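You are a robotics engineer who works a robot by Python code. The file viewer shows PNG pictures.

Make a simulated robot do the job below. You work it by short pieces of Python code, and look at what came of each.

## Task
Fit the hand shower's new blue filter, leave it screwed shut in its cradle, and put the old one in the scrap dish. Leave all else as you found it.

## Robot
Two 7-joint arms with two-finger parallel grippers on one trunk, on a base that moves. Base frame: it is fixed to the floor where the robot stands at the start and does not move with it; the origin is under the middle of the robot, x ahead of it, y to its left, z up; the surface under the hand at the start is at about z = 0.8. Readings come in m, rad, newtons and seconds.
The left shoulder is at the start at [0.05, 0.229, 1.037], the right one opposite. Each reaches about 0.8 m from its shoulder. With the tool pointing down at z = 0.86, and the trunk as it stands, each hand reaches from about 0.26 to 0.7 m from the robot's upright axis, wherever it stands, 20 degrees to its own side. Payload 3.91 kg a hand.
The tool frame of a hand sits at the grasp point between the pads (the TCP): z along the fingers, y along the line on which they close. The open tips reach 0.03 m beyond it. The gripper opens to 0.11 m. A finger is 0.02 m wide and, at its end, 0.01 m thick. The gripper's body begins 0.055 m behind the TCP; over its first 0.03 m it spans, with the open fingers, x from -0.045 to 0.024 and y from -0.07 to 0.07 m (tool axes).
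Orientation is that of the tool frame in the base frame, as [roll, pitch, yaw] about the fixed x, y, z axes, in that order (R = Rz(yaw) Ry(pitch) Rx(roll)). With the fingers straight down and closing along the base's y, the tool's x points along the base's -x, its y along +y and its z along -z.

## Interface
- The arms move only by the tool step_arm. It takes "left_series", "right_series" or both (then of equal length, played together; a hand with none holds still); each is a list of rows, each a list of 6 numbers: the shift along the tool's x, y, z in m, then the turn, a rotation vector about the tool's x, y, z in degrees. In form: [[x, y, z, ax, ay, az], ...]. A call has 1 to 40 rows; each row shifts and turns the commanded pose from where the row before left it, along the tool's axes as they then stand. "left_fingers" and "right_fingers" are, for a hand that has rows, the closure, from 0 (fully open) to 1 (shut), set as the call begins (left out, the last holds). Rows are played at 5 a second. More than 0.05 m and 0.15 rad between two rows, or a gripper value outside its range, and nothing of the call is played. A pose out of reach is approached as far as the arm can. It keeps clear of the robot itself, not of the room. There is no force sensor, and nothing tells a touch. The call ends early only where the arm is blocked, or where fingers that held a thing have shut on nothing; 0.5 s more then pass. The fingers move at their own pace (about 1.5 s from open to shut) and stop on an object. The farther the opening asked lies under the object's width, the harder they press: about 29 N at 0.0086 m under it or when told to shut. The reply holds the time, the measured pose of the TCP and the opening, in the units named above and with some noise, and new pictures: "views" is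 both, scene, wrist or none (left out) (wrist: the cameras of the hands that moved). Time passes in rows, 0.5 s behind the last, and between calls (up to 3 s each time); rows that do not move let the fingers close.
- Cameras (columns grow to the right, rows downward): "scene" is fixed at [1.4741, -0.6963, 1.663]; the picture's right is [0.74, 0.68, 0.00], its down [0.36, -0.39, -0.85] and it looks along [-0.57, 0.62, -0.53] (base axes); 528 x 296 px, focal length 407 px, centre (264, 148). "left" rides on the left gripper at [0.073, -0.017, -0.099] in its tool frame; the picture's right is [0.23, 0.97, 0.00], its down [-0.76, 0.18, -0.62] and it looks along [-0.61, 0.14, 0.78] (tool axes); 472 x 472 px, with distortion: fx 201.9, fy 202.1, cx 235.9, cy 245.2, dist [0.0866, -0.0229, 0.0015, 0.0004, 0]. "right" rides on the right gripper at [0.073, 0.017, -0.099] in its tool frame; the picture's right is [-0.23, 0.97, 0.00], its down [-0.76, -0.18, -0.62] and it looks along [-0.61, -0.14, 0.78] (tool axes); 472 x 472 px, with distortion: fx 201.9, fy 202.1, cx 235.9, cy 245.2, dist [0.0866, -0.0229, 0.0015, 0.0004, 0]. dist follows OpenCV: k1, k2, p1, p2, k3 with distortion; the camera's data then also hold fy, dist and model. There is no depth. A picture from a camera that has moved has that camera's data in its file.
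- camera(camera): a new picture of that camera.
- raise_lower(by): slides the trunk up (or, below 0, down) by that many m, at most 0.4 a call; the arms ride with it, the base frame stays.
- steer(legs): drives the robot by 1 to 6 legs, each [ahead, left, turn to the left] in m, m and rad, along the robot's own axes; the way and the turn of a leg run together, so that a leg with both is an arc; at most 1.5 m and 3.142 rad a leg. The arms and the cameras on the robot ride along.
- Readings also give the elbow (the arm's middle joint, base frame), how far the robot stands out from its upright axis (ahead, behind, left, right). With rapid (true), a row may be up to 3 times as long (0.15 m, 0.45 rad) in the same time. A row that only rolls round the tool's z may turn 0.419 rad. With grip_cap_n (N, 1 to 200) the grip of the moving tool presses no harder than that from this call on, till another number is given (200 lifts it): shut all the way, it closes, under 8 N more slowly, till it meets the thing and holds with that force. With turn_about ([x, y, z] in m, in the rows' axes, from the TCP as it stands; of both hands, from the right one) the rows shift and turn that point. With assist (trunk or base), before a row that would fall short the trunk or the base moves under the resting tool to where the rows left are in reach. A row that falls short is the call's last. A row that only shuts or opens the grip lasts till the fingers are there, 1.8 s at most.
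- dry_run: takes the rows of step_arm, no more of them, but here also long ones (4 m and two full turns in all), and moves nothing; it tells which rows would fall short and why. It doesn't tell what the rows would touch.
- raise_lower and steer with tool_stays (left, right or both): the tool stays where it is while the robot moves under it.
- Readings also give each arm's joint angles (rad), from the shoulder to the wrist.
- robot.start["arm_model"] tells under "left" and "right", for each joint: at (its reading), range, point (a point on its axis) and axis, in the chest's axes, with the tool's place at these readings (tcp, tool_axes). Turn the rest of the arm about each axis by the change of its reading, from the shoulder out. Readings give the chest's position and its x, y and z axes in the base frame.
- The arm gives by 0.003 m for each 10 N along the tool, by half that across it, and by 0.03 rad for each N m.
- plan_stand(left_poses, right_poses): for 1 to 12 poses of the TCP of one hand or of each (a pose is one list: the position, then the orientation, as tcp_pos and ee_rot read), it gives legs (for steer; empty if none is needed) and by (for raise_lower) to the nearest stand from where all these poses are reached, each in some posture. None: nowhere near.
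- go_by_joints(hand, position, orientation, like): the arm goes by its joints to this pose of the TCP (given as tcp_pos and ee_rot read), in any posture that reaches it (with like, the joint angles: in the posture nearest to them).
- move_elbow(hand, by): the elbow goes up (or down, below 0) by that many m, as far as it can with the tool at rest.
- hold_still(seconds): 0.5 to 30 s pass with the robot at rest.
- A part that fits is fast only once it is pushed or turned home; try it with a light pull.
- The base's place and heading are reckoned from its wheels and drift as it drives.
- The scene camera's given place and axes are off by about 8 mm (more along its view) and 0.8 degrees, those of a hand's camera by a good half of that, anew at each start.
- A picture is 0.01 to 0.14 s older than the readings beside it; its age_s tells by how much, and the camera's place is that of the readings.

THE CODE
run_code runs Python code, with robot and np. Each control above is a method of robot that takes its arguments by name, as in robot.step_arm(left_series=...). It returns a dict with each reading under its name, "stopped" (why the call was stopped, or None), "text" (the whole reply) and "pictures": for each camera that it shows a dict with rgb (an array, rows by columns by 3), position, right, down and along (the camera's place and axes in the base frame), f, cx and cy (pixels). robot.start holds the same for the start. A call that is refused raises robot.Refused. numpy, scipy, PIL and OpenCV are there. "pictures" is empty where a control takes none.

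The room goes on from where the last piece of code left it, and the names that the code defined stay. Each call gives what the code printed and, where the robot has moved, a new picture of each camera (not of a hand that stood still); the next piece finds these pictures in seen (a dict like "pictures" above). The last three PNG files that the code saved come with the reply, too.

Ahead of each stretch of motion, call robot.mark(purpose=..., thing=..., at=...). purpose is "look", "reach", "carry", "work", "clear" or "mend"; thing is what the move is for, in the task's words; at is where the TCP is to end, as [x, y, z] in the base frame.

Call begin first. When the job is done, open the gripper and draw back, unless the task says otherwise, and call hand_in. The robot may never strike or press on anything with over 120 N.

Request:
begin()

```text
The code runs in /workdir/runs/start0.
clock: 0.0
left_tcp_pos: [0.5097, 0.2126, 1.1283]
left_ee_rot: [-3.141, 0.002, -3.141]
left_grip_width: 0.1102
left_joint angles: [2.129, 0.511, -1.588, 1.105, -1.23, 2.011, -2.477]
left_elbow: [0.2892, 0.3623, 1.1836]
right_tcp_pos: [0.4981, -0.184, 1.1257]
right_ee_rot: [-3.141, 0.0, 3.141]
right_grip_width: 0.1099
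right_joint angles: [2.107, 0.496, -1.532, 1.18, -1.22, 2.011, -2.368]
right_elbow: [0.2929, -0.3583, 1.1802]
trunk travel left (down, up): [-0.257, 0.246]
robot x, y, heading: [0.0033, 0.0038, 0.004]
stands out: [0.559, 0.295, 0.425, 0.422]
chest position: [-0.0005, 0.0006, 1.0362]
chest axes: [[1.0, 0.0, 0.0], [0.0, 1.0, 0.0], [0.0, 0.0, 1.0]]
at 0 s; pictures: scene, right, left
```

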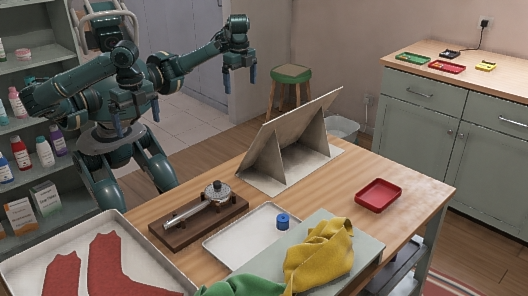

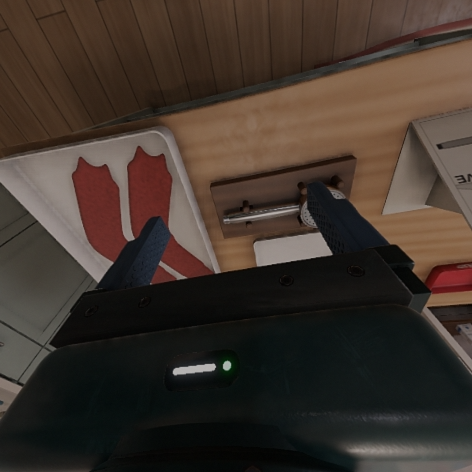

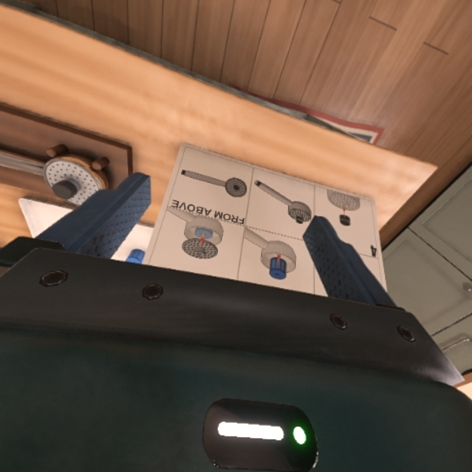

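```python
from PIL import Image
import cv2, json
print(robot.start.keys())
for k,v in robot.start['pictures'].items():
    print(k,{a:b for a,b in v.items() if a!='rgb'})
print(robot.start['arm_model'])
P=robot.start['pictures']
def crop(p,box,s,name,rot=0):
    im=Image.fromarray(np.asarray(p['rgb']).astype(np.uint8)).crop(box)
    im=im.resize((int(im.width*s),int(im.height*s)),Image.LANCZOS)
    if rot: im=im.rotate(rot,expand=True)
    im.save(name)
crop(P['scene'],(130,150,330,280),6,'a.png')
crop(P['left'],(140,130,400,300),5,'b.png',180)
crop(P['right'],(190,140,380,280),6,'c.png')
```

```text
dict_keys(['stopped', 'text', 'clock', 'left_tcp_pos', 'left_ee_rot', 'left_grip_width', 'left_joint angles', 'left_elbow', 'right_tcp_pos', 'right_ee_rot', 'right_grip_width', 'right_joint angles', 'right_elbow', 'trunk travel left (down, up)', 'robot x, y, heading', 'stands out', 'chest position', 'chest axes', 'pictures', 'arm_model'])
scene {'position': array([ 1.4741, -0.6963,  1.663 ]), 'right': array([0.7378, 0.675 , 0.    ]), 'down': array([ 0.3589, -0.3923, -0.8469]), 'along': array([-0.5717,  0.6249, -0.5317]), 'f': 406.6, 'cx': 264.0, 'cy': 148.0, 'age_s': 0.091}
right {'position': array([ 0.4245, -0.1672,  1.2245]), 'right': array([0.2282, 0.9736, 0.001 ]), 'down': array([ 0.7611, -0.1791,  0.6235]), 'along': array([ 0.6072, -0.1415, -0.7818]), 'f': 201.9, 'cx': 235.9, 'cy': 245.2, 'fy': 202.1, 'dist': array([ 0.0866, -0.0229,  0.0015,  0.0004,  0.    ]), 'model': 'radial', 'age_s': 0.089}
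left {'position': array([0.4376, 0.1963, 1.229 ]), 'right': array([-0.2285,  0.9735, -0.0013]), 'down': array([0.7616, 0.1796, 0.6226]), 'along': array([ 0.6064,  0.1413, -0.7825]), 'f': 201.9, 'cx': 235.9, 'cy': 245.2, 'fy': 202.1, 'dist': array([ 0.0866, -0.0229,  0.0015,  0.0004,  0.    ]), 'model': 'radial', 'age_s': 0.103}
{'left': {'at': [2.1293, 0.51191, -1.58895, 1.10462, -1.23028, 2.00992, -2.47627], 'range': [[-1.15192, 2.96706], [-0.40143, 2.56563], [-2.56563, 2.56563], [0.03491, 2.51327], [-2.86234, 2.86234], [-2.00713, 2.00713], [-3.00197, 3.00197]], 'point': [[0.05, 0.1646, 0.0], [0.05, 0.229, 0.0], [0.1188, 0.2746, 0.043], [0.2877, 0.3634, 0.1481], [0.3654, 0.3264, 0.195], [0.5107, 0.2125, 0.2819], [0.5107, 0.2125, 0.2269]], 'axis': [[0.0, -1.0, 0.0], [-0.53, 0.0, 0.848], [-0.7393, -0.4899, -0.462], [0.5223, 0.0159, -0.8526], [-0.7119, 0.5585, -0.4257], [0.6169, 0.7871, 0.0009], [-0.001, -0.0003, 1.0]], 'slides': [False, False, False, False, False, False, False], 'tcp': [0.5108, 0.2125, 0.0919], 'tool_axes': [[-1.0, -0.0006, -0.001], [-0.0006, 1.0, 0.0003], [0.001, 0.0003, -1.0]]}, 'right': {'at': [2.10714, 0.49567, -1.5331, 1.18054, -1.21999, 2.00992, -2.36771], 'range': [[-1.15192, 2.96706], [-0.40143, 2.56563], [-2.56563, 2.56563], [0.03491, 2.51327], [-2.86234, 2.86234], [-2.00713, 2.00713], [-3.00197, 3.00197]], 'point': [[0.05, -0.1646, 0.0], [0.05, -0.229, 0.0], [0.1203, -0.2732, 0.0418], [0.2922, -0.3589, 0.1449], [0.3654, -0.3137, 0.1919], [0.4975, -0.1847, 0.2787], [0.4975, -0.1847, 0.2237]], 'axis': [[0.0, -1.0, 0.0], [0.511, 0.0, -0.8596], [0.7561, -0.4756, 0.4495], [-0.5261, -0.0331, 0.8498], [0.6476, 0.632, 0.4255], [-0.6984, 0.7157, 0.0], [0.0003, 0.0003, -1.0]], 'slides': [False, False, False, False, False, False, False], 'tcp': [0.4976, -0.1847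, 0.0887], 'tool_axes': [[-1.0, 0.0007, -0.0003], [0.0007, 1.0, 0.0003], [0.0003, 0.0003, -1.0]]}}
at 0 s; pictures: a.png, b.png, c.png
```

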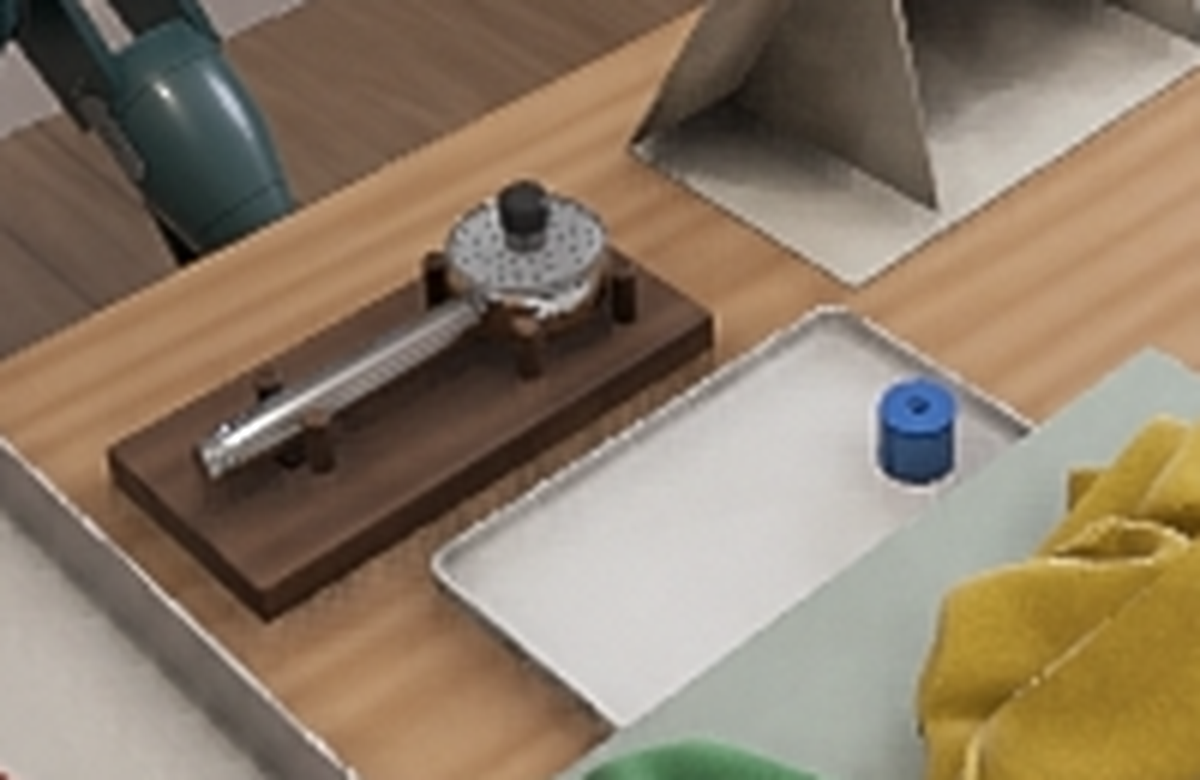

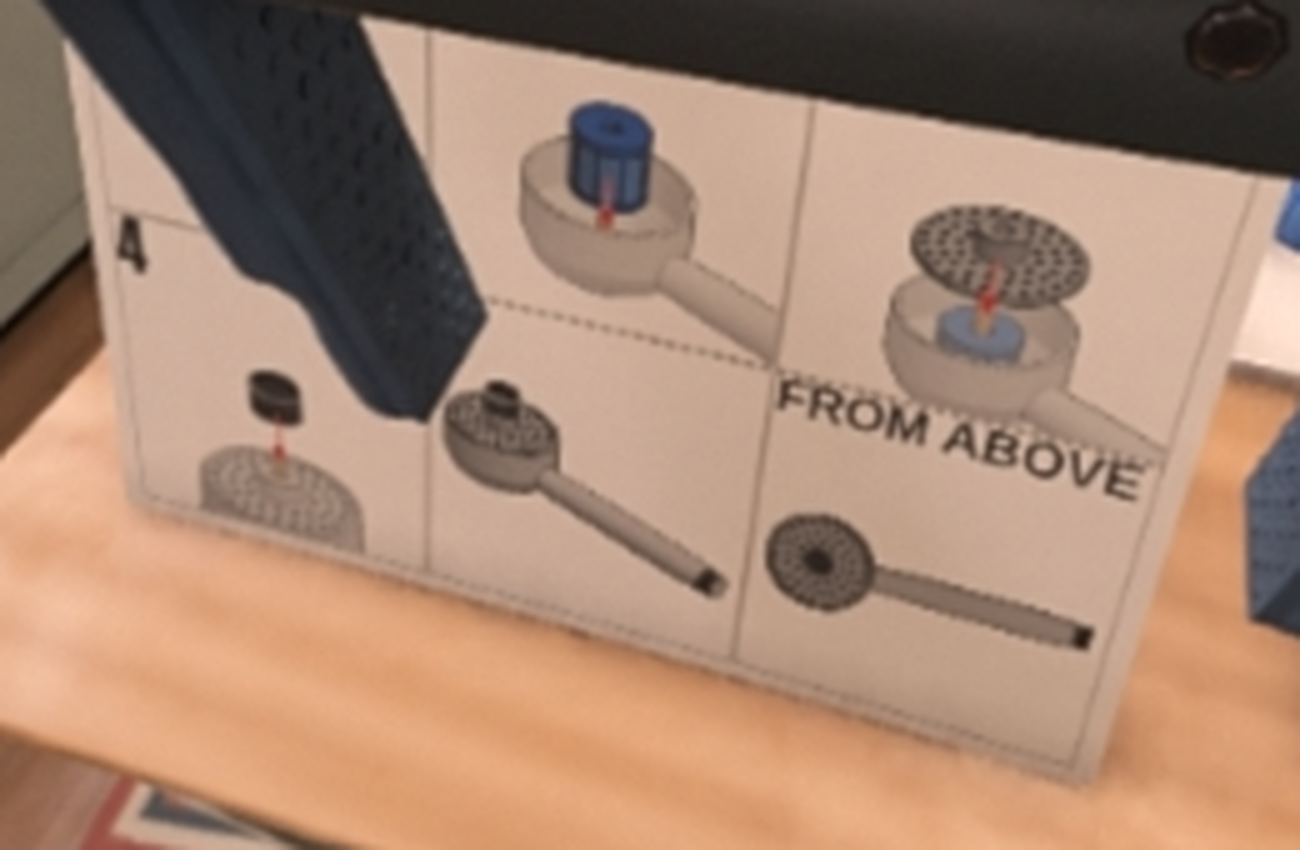

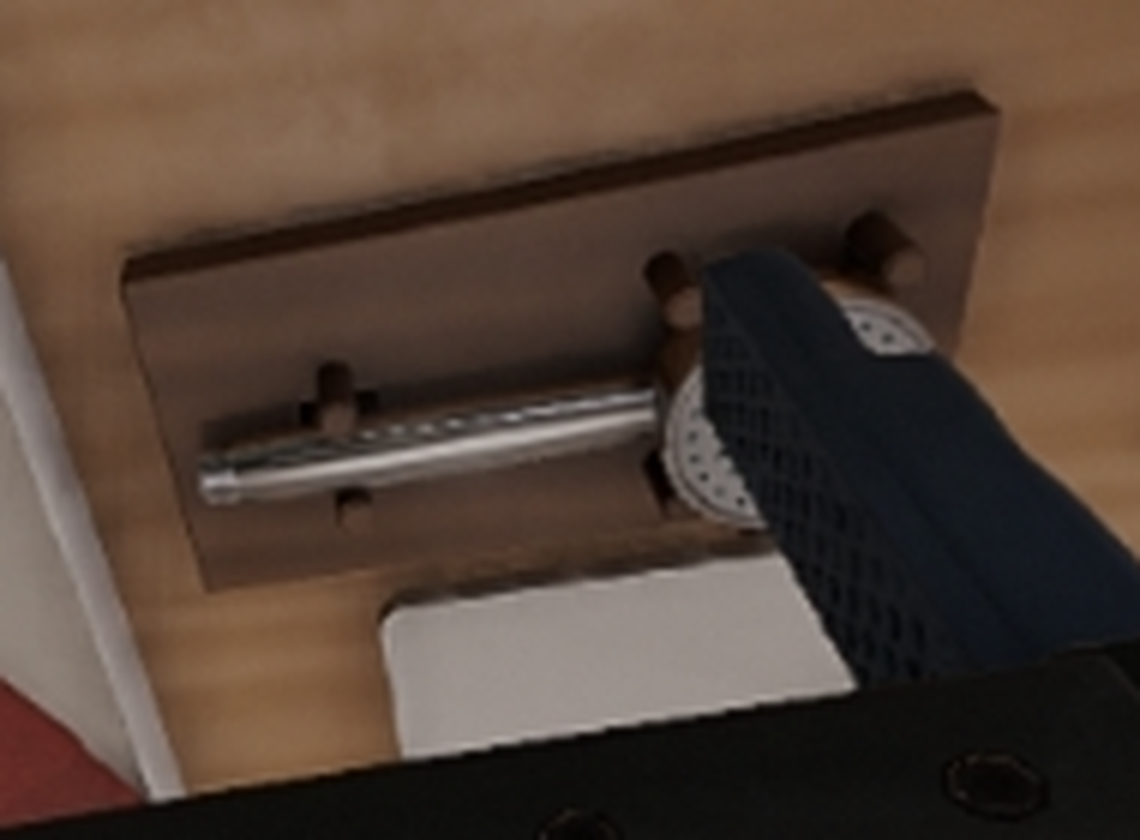

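```python
from scipy.spatial.transform import Rotation as Rot
def avg(cam,n=6):
    ps=[robot.camera(camera=cam)['pictures'][cam] for _ in range(n)]
    p=dict(ps[-1]); p['rgb']=np.mean([np.asarray(q['rgb'],float) for q in ps],0)
    for k in ['position','right','down','along']: p[k]=np.mean([q[k] for q in ps],0)
    return p
def Kof(p): return np.array([[p['f'],0,p['cx']],[0,p.get('fy',p['f']),p['cy']],[0,0,1.]])
def ray(p,uv):
    d=np.asarray(p.get('dist',np.zeros(5)),float)
    x,y=cv2.undistortPointsIter(np.array([[uv]],float),Kof(p),d,None,None,(3,100,1e-9))[0,0]
    v=x*p['right']+y*p['down']+p['along']
    return np.array(p['position']),v/np.linalg.norm(v)
def onz(p,uv,z):
    o,v=ray(p,uv); return o+v*(z-o[2])/v[2]
def proj(p,X):
    X=np.atleast_2d(np.array(X,float)); Rm=np.array([p['right'],p['down'],p['along']])
    Xc=(X-p['position'])@Rm.T
    uv,_=cv2.projectPoints(Xc,np.zeros(3),np.zeros(3),Kof(p),np.asarray(p.get('dist',np.zeros(5)),float))
    return uv[:,0]
def tri(*obs):
    A=np.zeros((3,3));b=np.zeros(3);rs=[ray(p,uv) for p,uv in obs]
    for o,v in rs:
        M=np.eye(3)-np.outer(v,v);A+=M;b+=M@o
    X=np.linalg.solve(A,b)
    return X,[round(float(np.linalg.norm(np.cross(X-o,v))),4) for o,v in rs]
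def zoom(p,box,s,name,pts=None,gain=1,step=10,curves=None):
    a=np.clip(np.asarray(p['rgb'],float)*gain,0,255).astype(np.uint8)
    x0,y0,x1,y1=box
    im=cv2.resize(a[y0:y1,x0:x1],None,fx=s,fy=s,interpolation=cv2.INTER_CUBIC)
    T=lambda u,v:(int(round((u-x0+.5)*s-.5)),int(round((v-y0+.5)*s-.5)))
    for u in range((x0//step+1)*step,x1,step):
        c=T(u,0)[0]; cv2.line(im,(c,0),(c,10),(255,255,0),1); cv2.putText(im,str(u),(c-14,24),0,.42,(255,255,0),1)
        for v in range((y0//step+1)*step,y1,step): cv2.circle(im,T(u,v),1,(255,255,0),-1)
    for v in range((y0//step+1)*step,y1,step):
        c=T(0,v)[1]; cv2.line(im,(0,c),(10,c),(255,255,0),1); cv2.putText(im,str(v),(12,c+4),0,.42,(255,255,0),1)
    if pts is not None:
        for u,v in pts: cv2.drawMarker(im,T(u,v),(0,255,0),cv2.MARKER_CROSS,10,1)
    if curves is not None:
        for c in curves:
            for u,v in c: cv2.circle(im,T(u,v),1,(255,0,0),-1)
    Image.fromarray(im).save(name)
S0=avg('scene',8);L0=avg('left');R0=avg('right')
zoom(S0,(145,165,305,270),8,'a.png')
zoom(L0,(0,110,170,280),7,'b.png')
zoom(R0,(200,140,400,290),6,'c.png',gain=1.5)
```

```text
at 0 s; pictures: a.png, b.png, c.png
```

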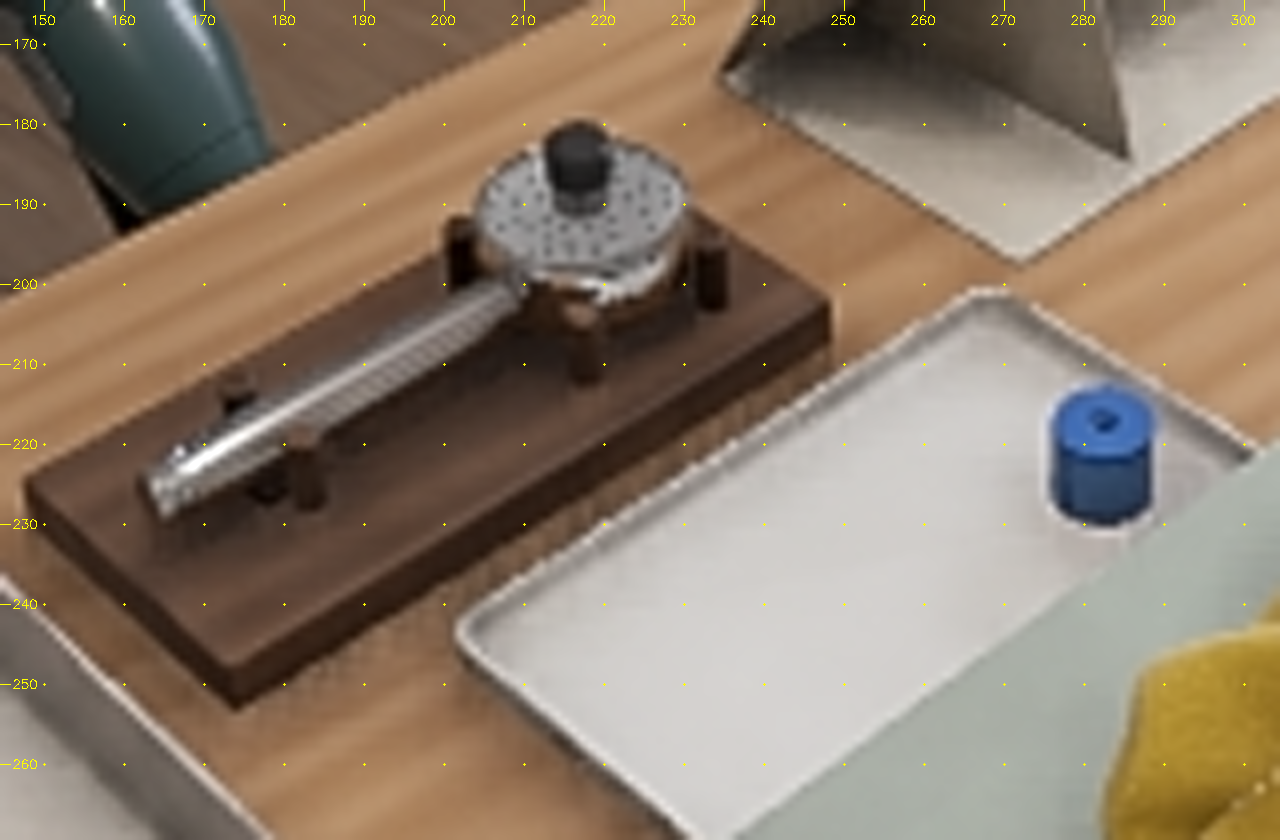

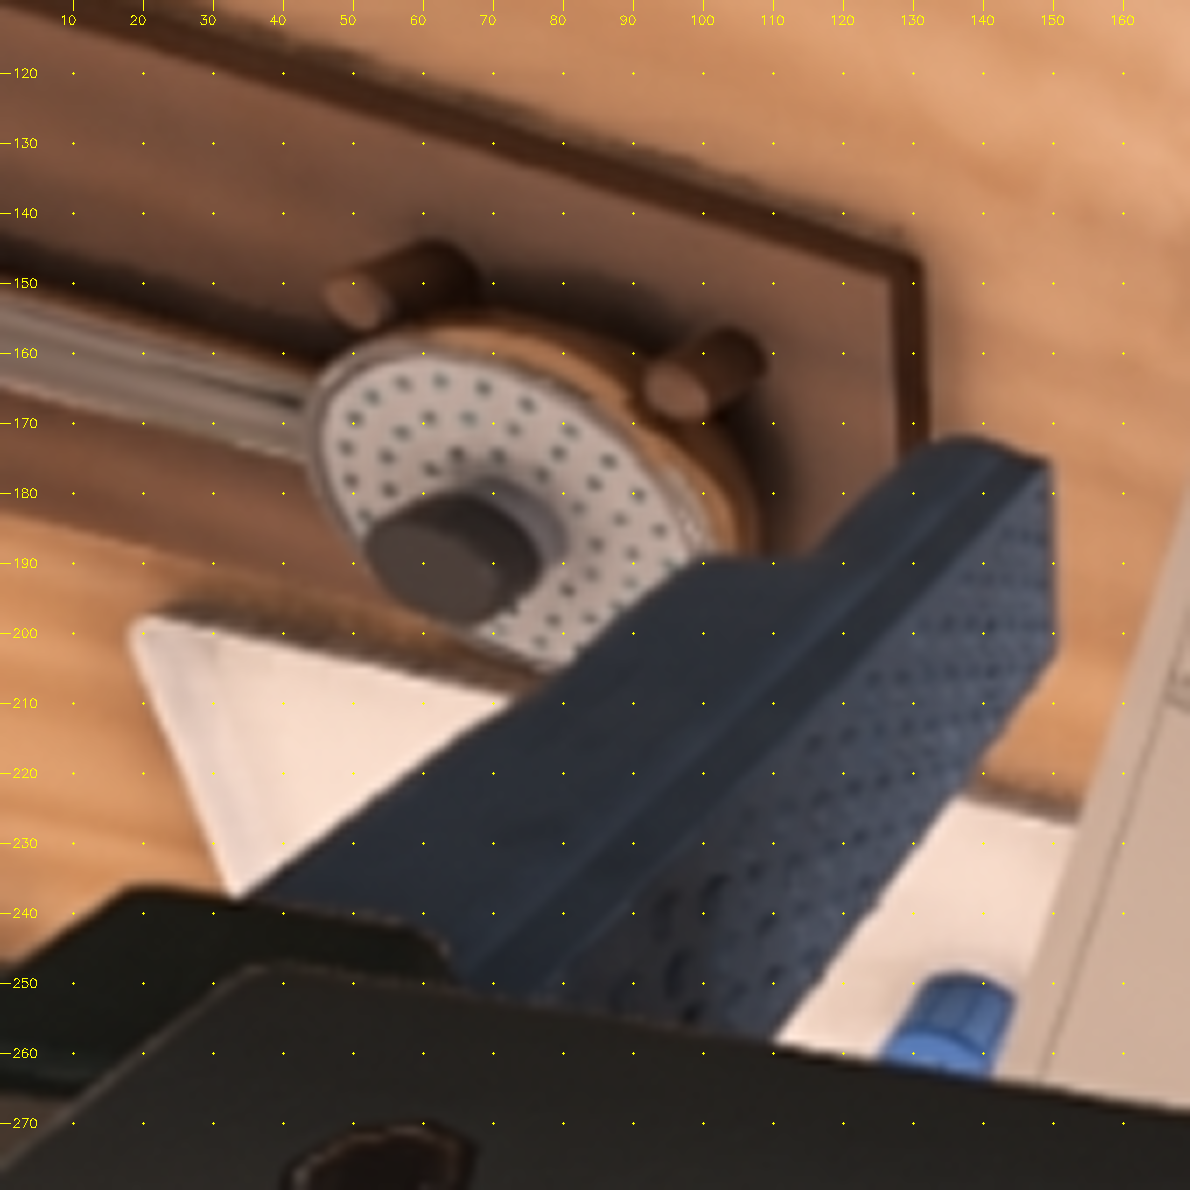

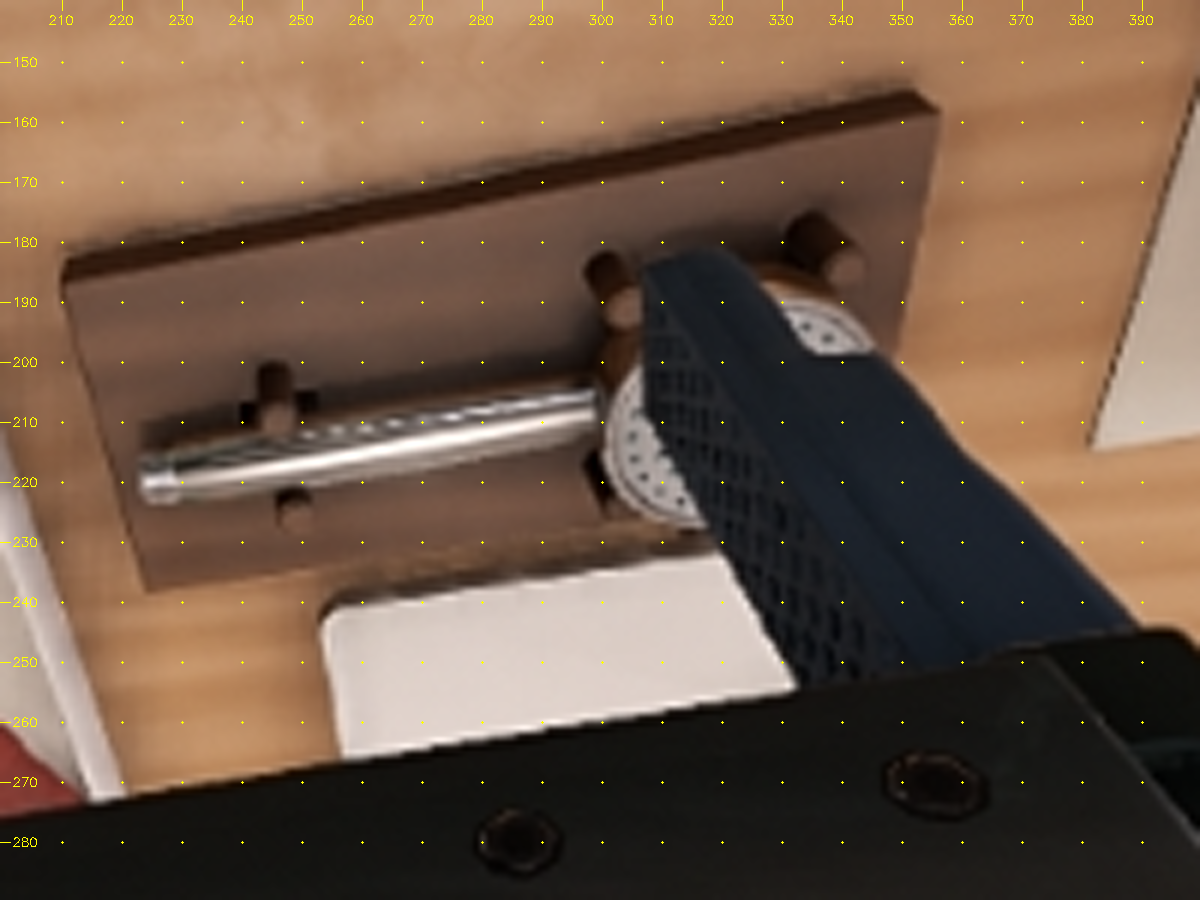

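```python
np.set_printoptions(precision=4,suppress=True)
print('nut top',tri((S0,(216.7,182.5)),(L0,(61.3,191.5))))
print('peg1',tri((R0,(304,191.3)),(L0,(50.7,152.5))))
print('peg2',tri((R0,(340.7,183.7)),(L0,(96.3,166))))
print('corner near-left top',tri((R0,(356.3,158)),(L0,(126.5,150))))
print('corner near-left bot',tri((R0,(352,154.7)),(L0,(131.3,146.5))))
print('corner near-right top',tri((R0,(210.3,186.7)),(S0,(147.3,224.7))))
print('corner far-right top',tri((R0,(224,238.3)),(S0,(173.3,248))))
print('tray corner',tri((R0,(254,241.5)),(S0,(201.5,243.5)),(L0,(18.5,199))))
print('handle end',tri((R0,(223.3,219.3)),(S0,(163.5,226.3))))
print('plate centre',tri((S0,(217.3,189.5)),(L0,(72,183.5))))
print('filter top',tri((S0,(282.5,217.2)),(L0,(133,263))))
print('filter bot',onz(S0,(282.3,225.5),.803),onz(L0,(136.8,253.5),.803))
for n,uv in dict(dish=(378,195),d1=(355,198),d2=(378,178),d3=(402,189),d4=(379,211),card1=(235,174),card2=(272,197),card3=(343,151),tr1=(268,200),tr2=(201,243)).items(): print(n,onz(S0,uv,.805))
zoom(S0,(180,70,470,296),4.5,'a.png',step=20)
zoom(L0,(140,120,410,310),4.5,'b.png',step=20)
zoom(R0,(340,90,472,330),5,'c.png',step=20,gain=1.4)
```

```text
nut top (array([ 0.6618, -0.0478,  0.8908]), [0.0126, 0.0126])
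peg1 (array([ 0.6073, -0.0789,  0.8596]), [0.0031, 0.0031])
peg2 (array([ 0.6116, -0.0139,  0.8571]), [0.0015, 0.0015])
corner near-left top (array([0.5851, 0.0234, 0.8212]), [0.0024, 0.0024])
corner near-left bot (array([0.5841, 0.0242, 0.8012]), [0.003, 0.003])
corner near-right top (array([ 0.5835, -0.2564,  0.8046]), [0.0041, 0.0041])
corner far-right top (array([ 0.7223, -0.2634,  0.8064]), [0.0047, 0.0047])
tray corner (array([ 0.7543, -0.1976,  0.8031]), [0.0043, 0.0133, 0.0146])
handle end (array([ 0.6528, -0.244 ,  0.832 ]), [0.0055, 0.0055])
plate centre (array([ 0.6599, -0.0471,  0.8616]), [0.0135, 0.0135])
filter top (array([0.8802, 0.0214, 0.8272]), [0.0104, 0.0104])
filter bot [0.8908 0.024  0.803 ] [0.858  0.0158 0.803 ]
dish [1.0334 0.3514 0.805 ]
d1 [0.985  0.2857 0.805 ]
d2 [0.9855 0.4375 0.805 ]
d3 [1.0777 0.4361 0.805 ]
d4 [1.0762 0.2809 0.805 ]
card1 [0.5934 0.1116 0.805 ]
card2 [0.7783 0.1037 0.805 ]
card3 [0.7951 0.5049 0.805 ]
tr1 [0.7789 0.0831 0.805 ]
tr2 [ 0.7659 -0.1922  0.805 ]
at 0 s; pictures: a.png, b.png, c.png
```

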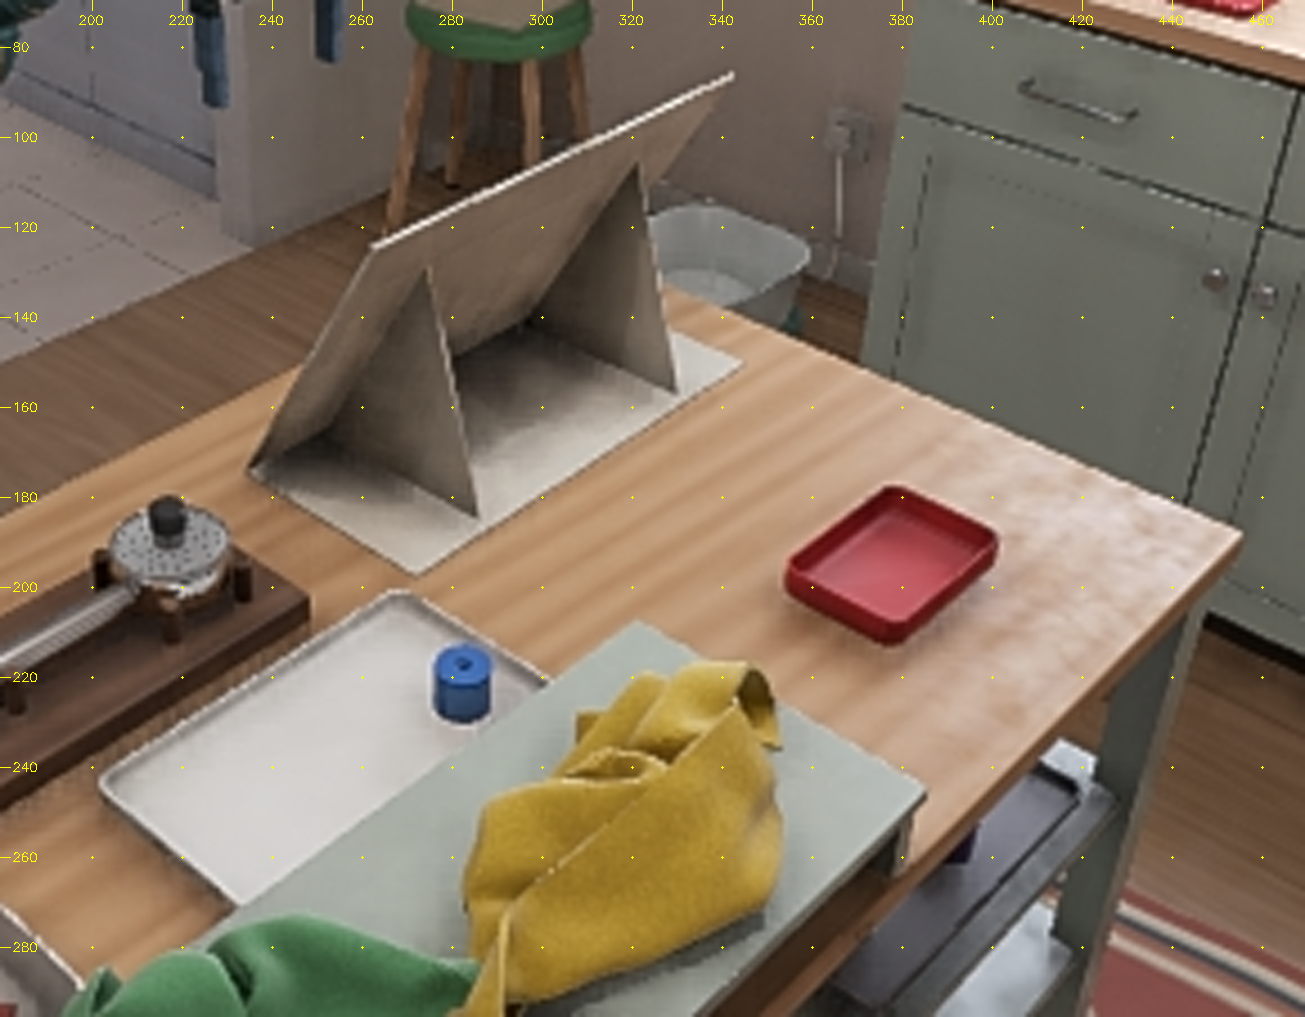

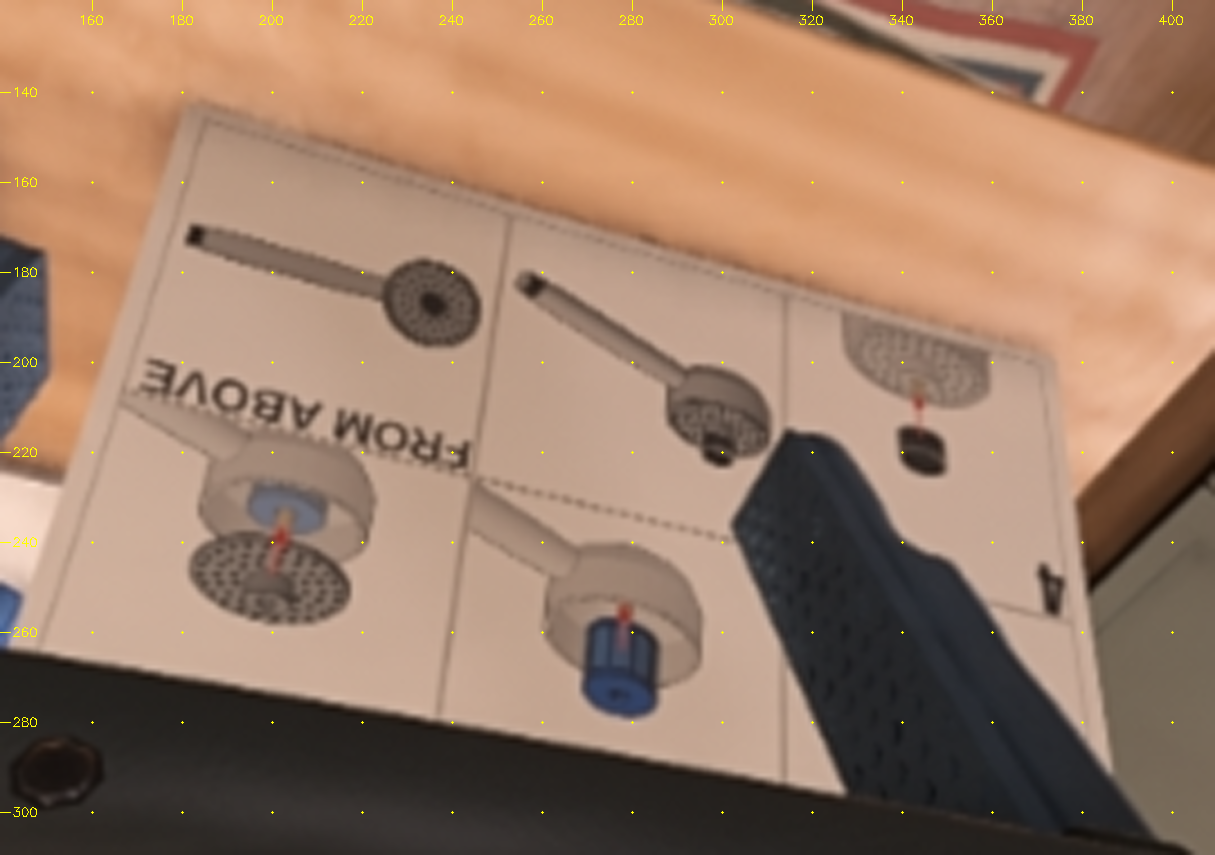

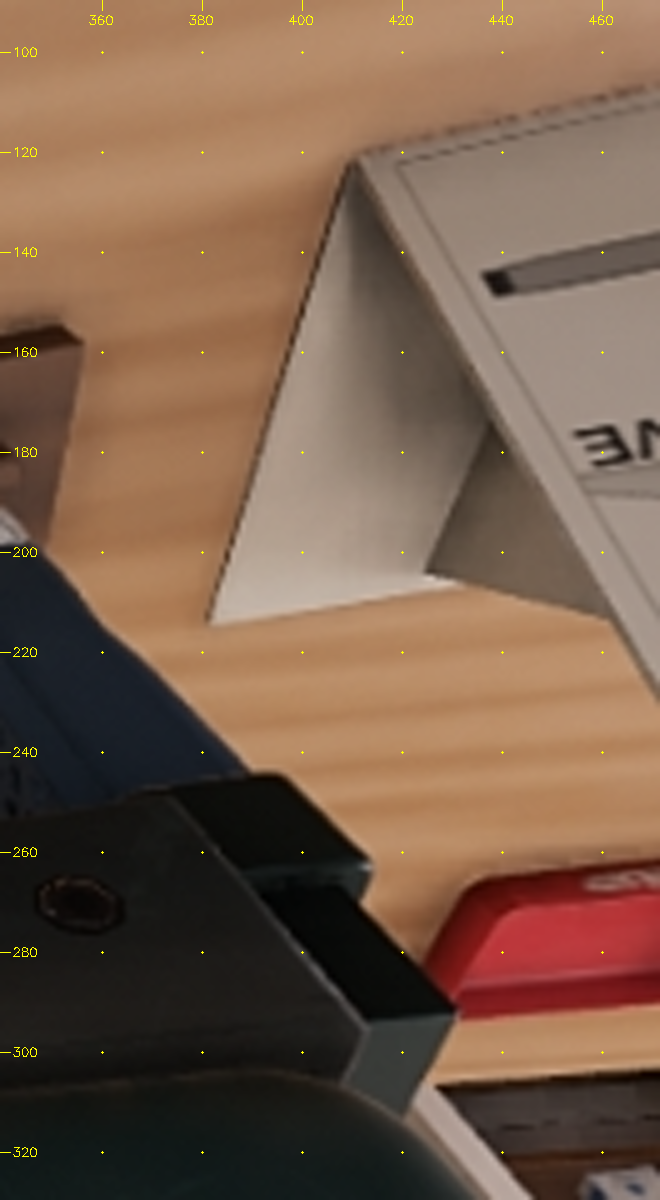

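```python
zoom(S0,(0,0,280,240),4.5,'a.png',step=20,gain=1.4)
zoom(R0,(0,0,472,330),2.7,'b.png',step=20,gain=1.6)
zoom(L0,(0,0,472,400),2.7,'c.png',step=20)
for uv in [(0,155),(130,124),(236,96),(350,68),(470,43)]: print('R edge',onz(R0,uv,.8))
for uv in [(0,8),(100,42),(236,93),(350,136),(438,166),(380,228)]: print('L edge',onz(L0,uv,.8))
for uv in [(455,188),(330,134),(240,155),(130,210),(380,265),(345,296)]: print('S edge',onz(S0,uv,.8))
for uv in [(372,150),(445,205),(527,240),(300,112),(230,123),(270,125),(340,150)]: print('S floor',uv,onz(S0,uv,0))
print(tri((S0,(272,197)),(R0,(381.5,214.5))),tri((S0,(235,174)),(R0,(410,121)),(L0,(182,142))))
```

```text
R edge [ 0.4411 -0.6258  0.8   ]
R edge [ 0.4442 -0.3638  0.8   ]
R edge [ 0.4468 -0.1719  0.8   ]
R edge [0.4567 0.0047 0.8   ]
R edge [0.4696 0.1667 0.8   ]
L edge [ 0.4432 -0.1311  0.8   ]
L edge [ 0.448  -0.0046  0.8   ]
L edge [0.4559 0.2001 0.8   ]
L edge [0.471  0.4197 0.8   ]
L edge [0.4841 0.6153 0.8   ]
L edge [0.636  0.6055 0.8   ]
S edge [1.2078 0.5713 0.8   ]
S edge [0.6768 0.5882 0.8   ]
S edge [0.5119 0.2173 0.8   ]
S edge [ 0.4814 -0.2489  0.8   ]
S edge [1.187  0.0879 0.8   ]
S edge [ 1.172  -0.0628  0.8   ]
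S floor (372, 150) [0.3135 1.7934 0.    ]
S floor (445, 205) [0.9808 1.5291 0.    ]
S floor (527, 240) [1.4436 1.5401 0.    ]
S floor (300, 112) [-0.4854  1.9232  0.    ]
S floor (230, 123) [-0.7986  1.3583  0.    ]
S floor (270, 125) [-0.5234  1.5623  0.    ]
S floor (340, 150) [0.1333 1.6286 0.    ]
(array([0.7593, 0.1224, 0.7801]), [0.0033, 0.0033]) (array([0.5616, 0.1235, 0.7823]), [0.0127, 0.0014, 0.0123])
at 0 s; pictures: a.png, b.png, c.png
```

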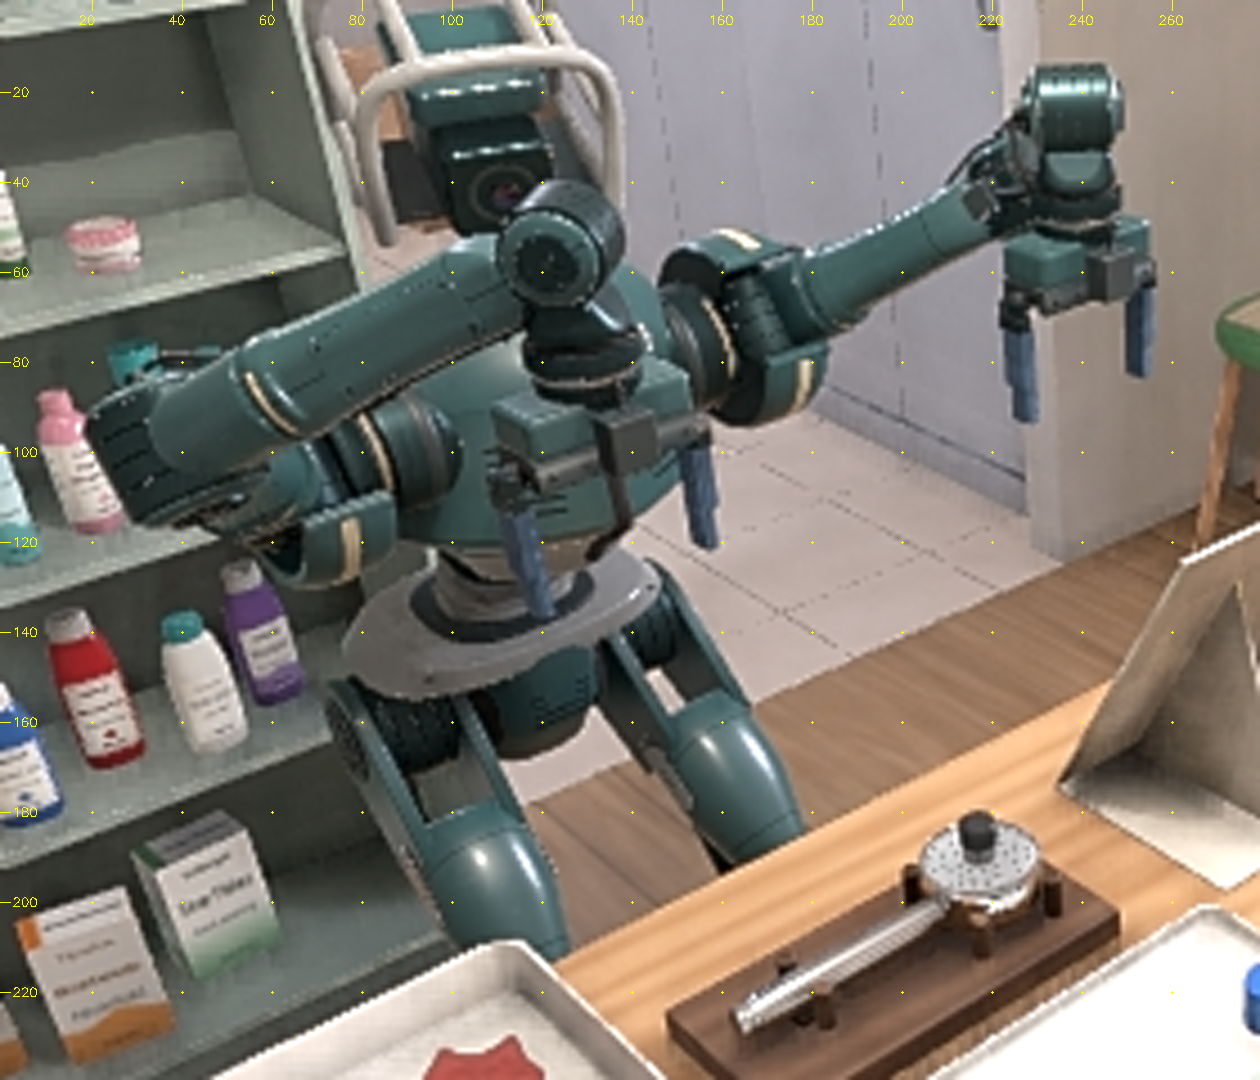

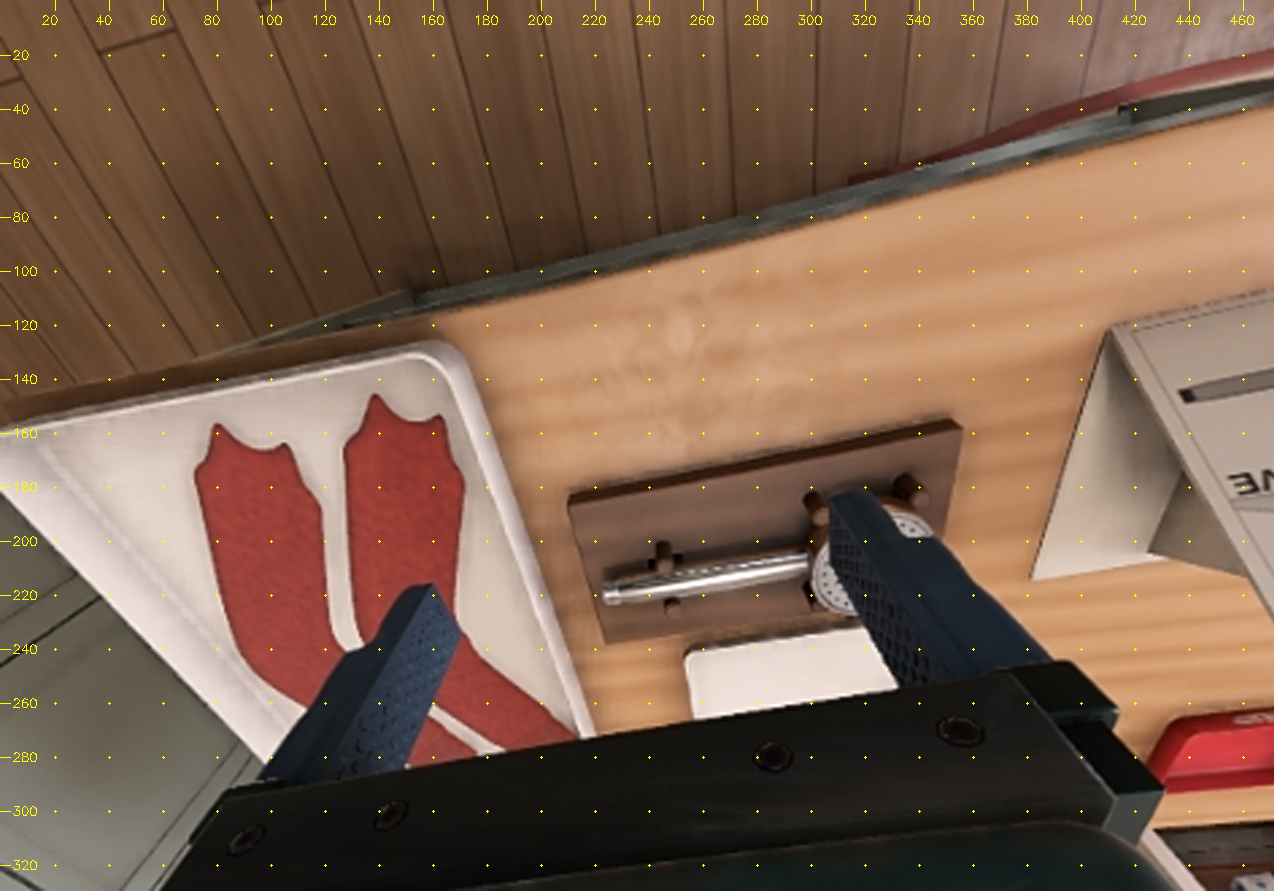

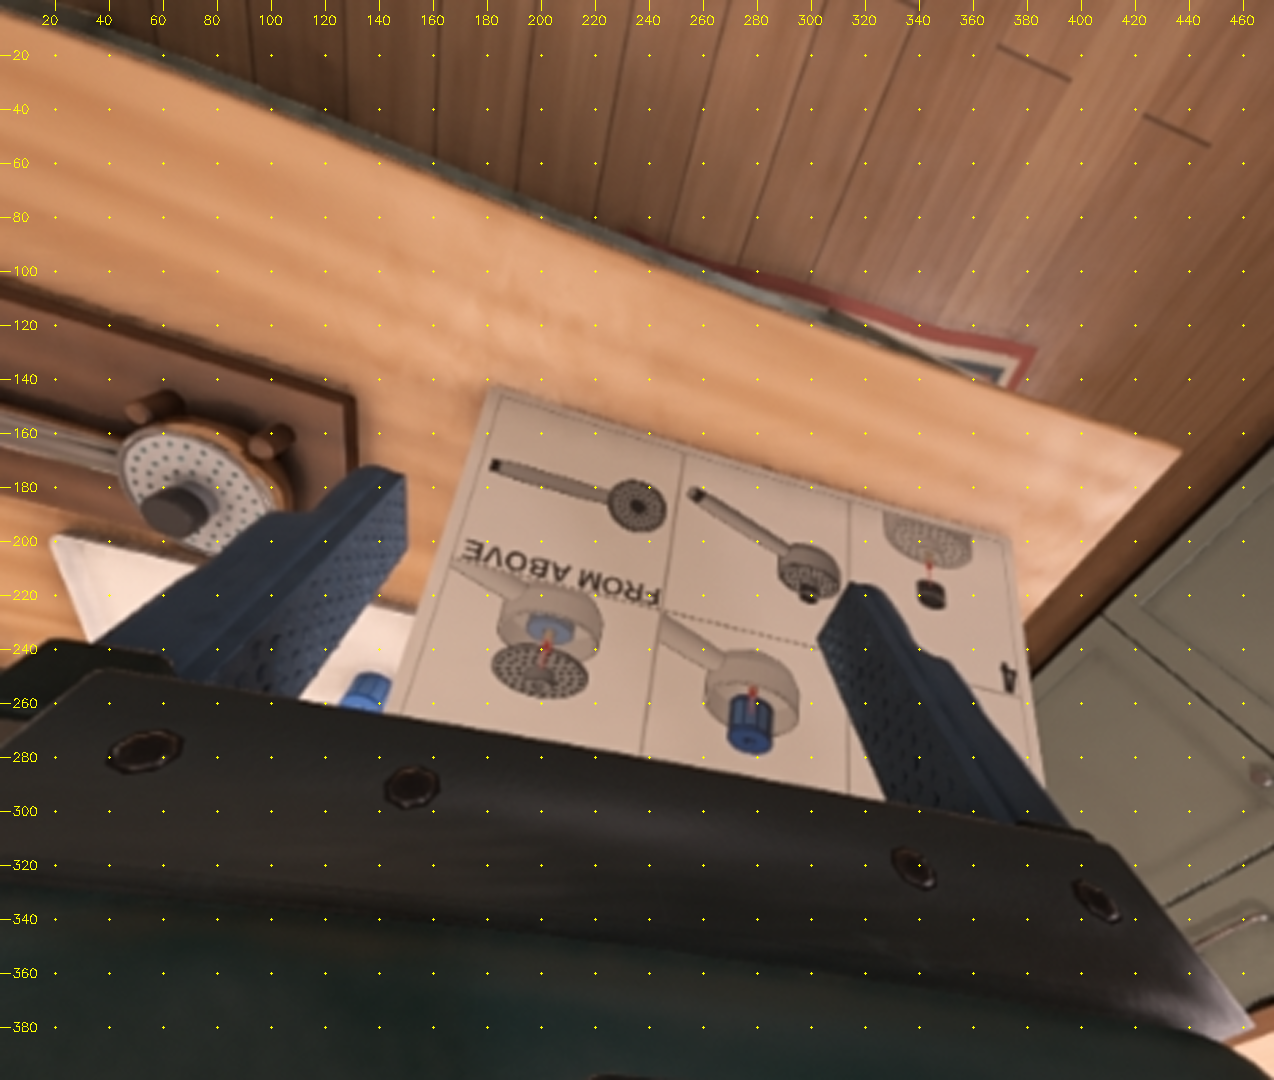

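```python
def ony(p,uv,y):
    o,v=ray(p,uv); return o+v*(y-o[1])/v[1]
for y in (.10,.13,.16):
    print(y,'Lhip',ony(S0,(141,138),y),'Lknee',ony(S0,(168,188),y),'Rhip',ony(S0,(88,160),-y),'Rknee',ony(S0,(112,210),-y))
AM=robot.start['arm_model']
def fk(h,q,full=False):
    m=AM[h];R=np.eye(3);t=np.zeros(3);pts=[];axs=[]
    for i in range(7):
        a=np.array(m['axis'][i]);a=a/np.linalg.norm(a);p=np.array(m['point'][i])
        pts.append(R@p+t);axs.append(R@a)
        Ri=Rot.from_rotvec(a*(q[i]-m['at'][i])).as_matrix()
        t=R@(p-Ri@p)+t;R=R@Ri
    X=R@np.array(m['tcp'])+t;RR=R@np.array(m['tool_axes']).T
    return (X,RR,pts,axs) if full else (X,RR)
m=AM['left'];pp=np.array(m['point']);print(np.linalg.norm(pp[3]-pp[1]),np.linalg.norm(pp[5]-pp[3]),np.linalg.norm(pp[5]-m['tcp']))
for q4 in (.035,.2,.4,.6,1.0):
    q=list(m['at']);q[3]=q4;X,R,pts,_=fk('left',q,True);print(q4,np.linalg.norm(pts[5]-pts[1]))
D=[np.pi,0,np.pi]
for nm,kw in dict(Lnut=dict(left_poses=[[.65,-.045,.9]+D]),Rnut=dict(right_poses=[[.65,-.045,.9]+D]),Lf=dict(left_poses=[[.87,.02,.84]+D,[.65,-.045,.9]+D]),Rf=dict(right_poses=[[.87,.02,.84]+D,[.65,-.045,.9]+D]),Ld=dict(left_poses=[[1.02,.35,.84]+D]),Rd=dict(right_poses=[[1.02,.35,.84]+D])).items():
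    try: print(nm,robot.plan_stand(**kw)['text'])
    except Exception as e: print(nm,e)
```

```text
0.1 Lhip [-0.013   0.1     0.7177] Lknee [0.1487 0.1    0.5159] Rhip [-0.1608 -0.1     0.6293] Rknee [-0.0375 -0.1     0.403 ]
0.13 Lhip [-0.0691  0.13    0.6821] Lknee [0.0988 0.13   0.4727] Rhip [-0.0785 -0.13    0.6813] Rknee [ 0.0386 -0.13    0.4664]
0.16 Lhip [-0.1251  0.16    0.6465] Lknee [0.0489 0.16   0.4295] Rhip [ 0.0037 -0.16    0.7333] Rknee [ 0.1146 -0.16    0.5298]
0.31064169069846376 0.3006696692385183 0.19000002631578766
0.035 0.6106032896704419
0.2 0.6109506671460702
0.4 0.6058033863593575
0.6 0.5946047929588719
1.0 0.5545610376424783
Lnut legs: [[0.15, -0.15, 0.0]]
by: 0.0
Rnut legs: [[0.15, 0.0, 0.0]]
by: 0.0
Lf legs: [[0.15, 0.0, 0.0], [0.0, 0.0, -1.047]]
by: 0.0
Rf legs: [[0.15, 0.075, 0.0], [0.0, 0.0, 1.047]]
by: 0.0
Ld legs: [[0.75, 0.9, 0.0], [0.0, 0.0, -1.571]]
by: 0.0
Rd legs: [[0.75, 0.9, 0.0]]
by: 0.0
at 0 s; pictures: scene
```

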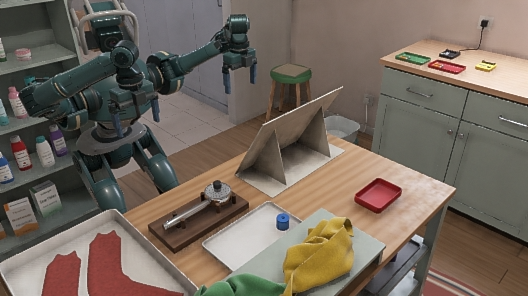

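```python
def multi(items,name,s=8,gain=2,step=10,**kw):
    ims=[]
    for p,box in items:
        zoom(p,box,s,'_t.jpg',gain=gain,step=step,**kw); ims.append(np.array(Image.open('_t.jpg')))
    H=max(i.shape[0] for i in ims)
    Image.fromarray(np.hstack([np.pad(i,((0,H-i.shape[0]),(0,4),(0,0))) for i in ims])).save(name)
multi([(L0,(105,160,175,230)),(L0,(285,200,355,270))],'a.png',s=9,gain=1.6)
multi([(R0,(120,200,190,270)),(R0,(285,165,355,235))],'b.png',s=9,gain=2.5)
multi([(S0,(100,95,170,145)),(S0,(210,55,280,130))],'c.png',s=9,gain=1.3)
rs=[robot.camera(camera='scene') for _ in range(10)]
for k in ['left_tcp_pos','left_ee_rot','right_tcp_pos','right_ee_rot','robot x, y, heading','chest position','left_joint angles','left_grip_width']:
    a=np.array([r[k] for r in rs]);print(k,a.mean(0),a.std(0))
```

```text
Traceback (most recent call last):
  File "code6", line 13, in <module>
    a=np.array([r[k] for r in rs]);print(k,a.mean(0),a.std(0))
                ~^^^
KeyError: 'left_tcp_pos'
at 0 s; pictures: a.png, b.png, c.png
```

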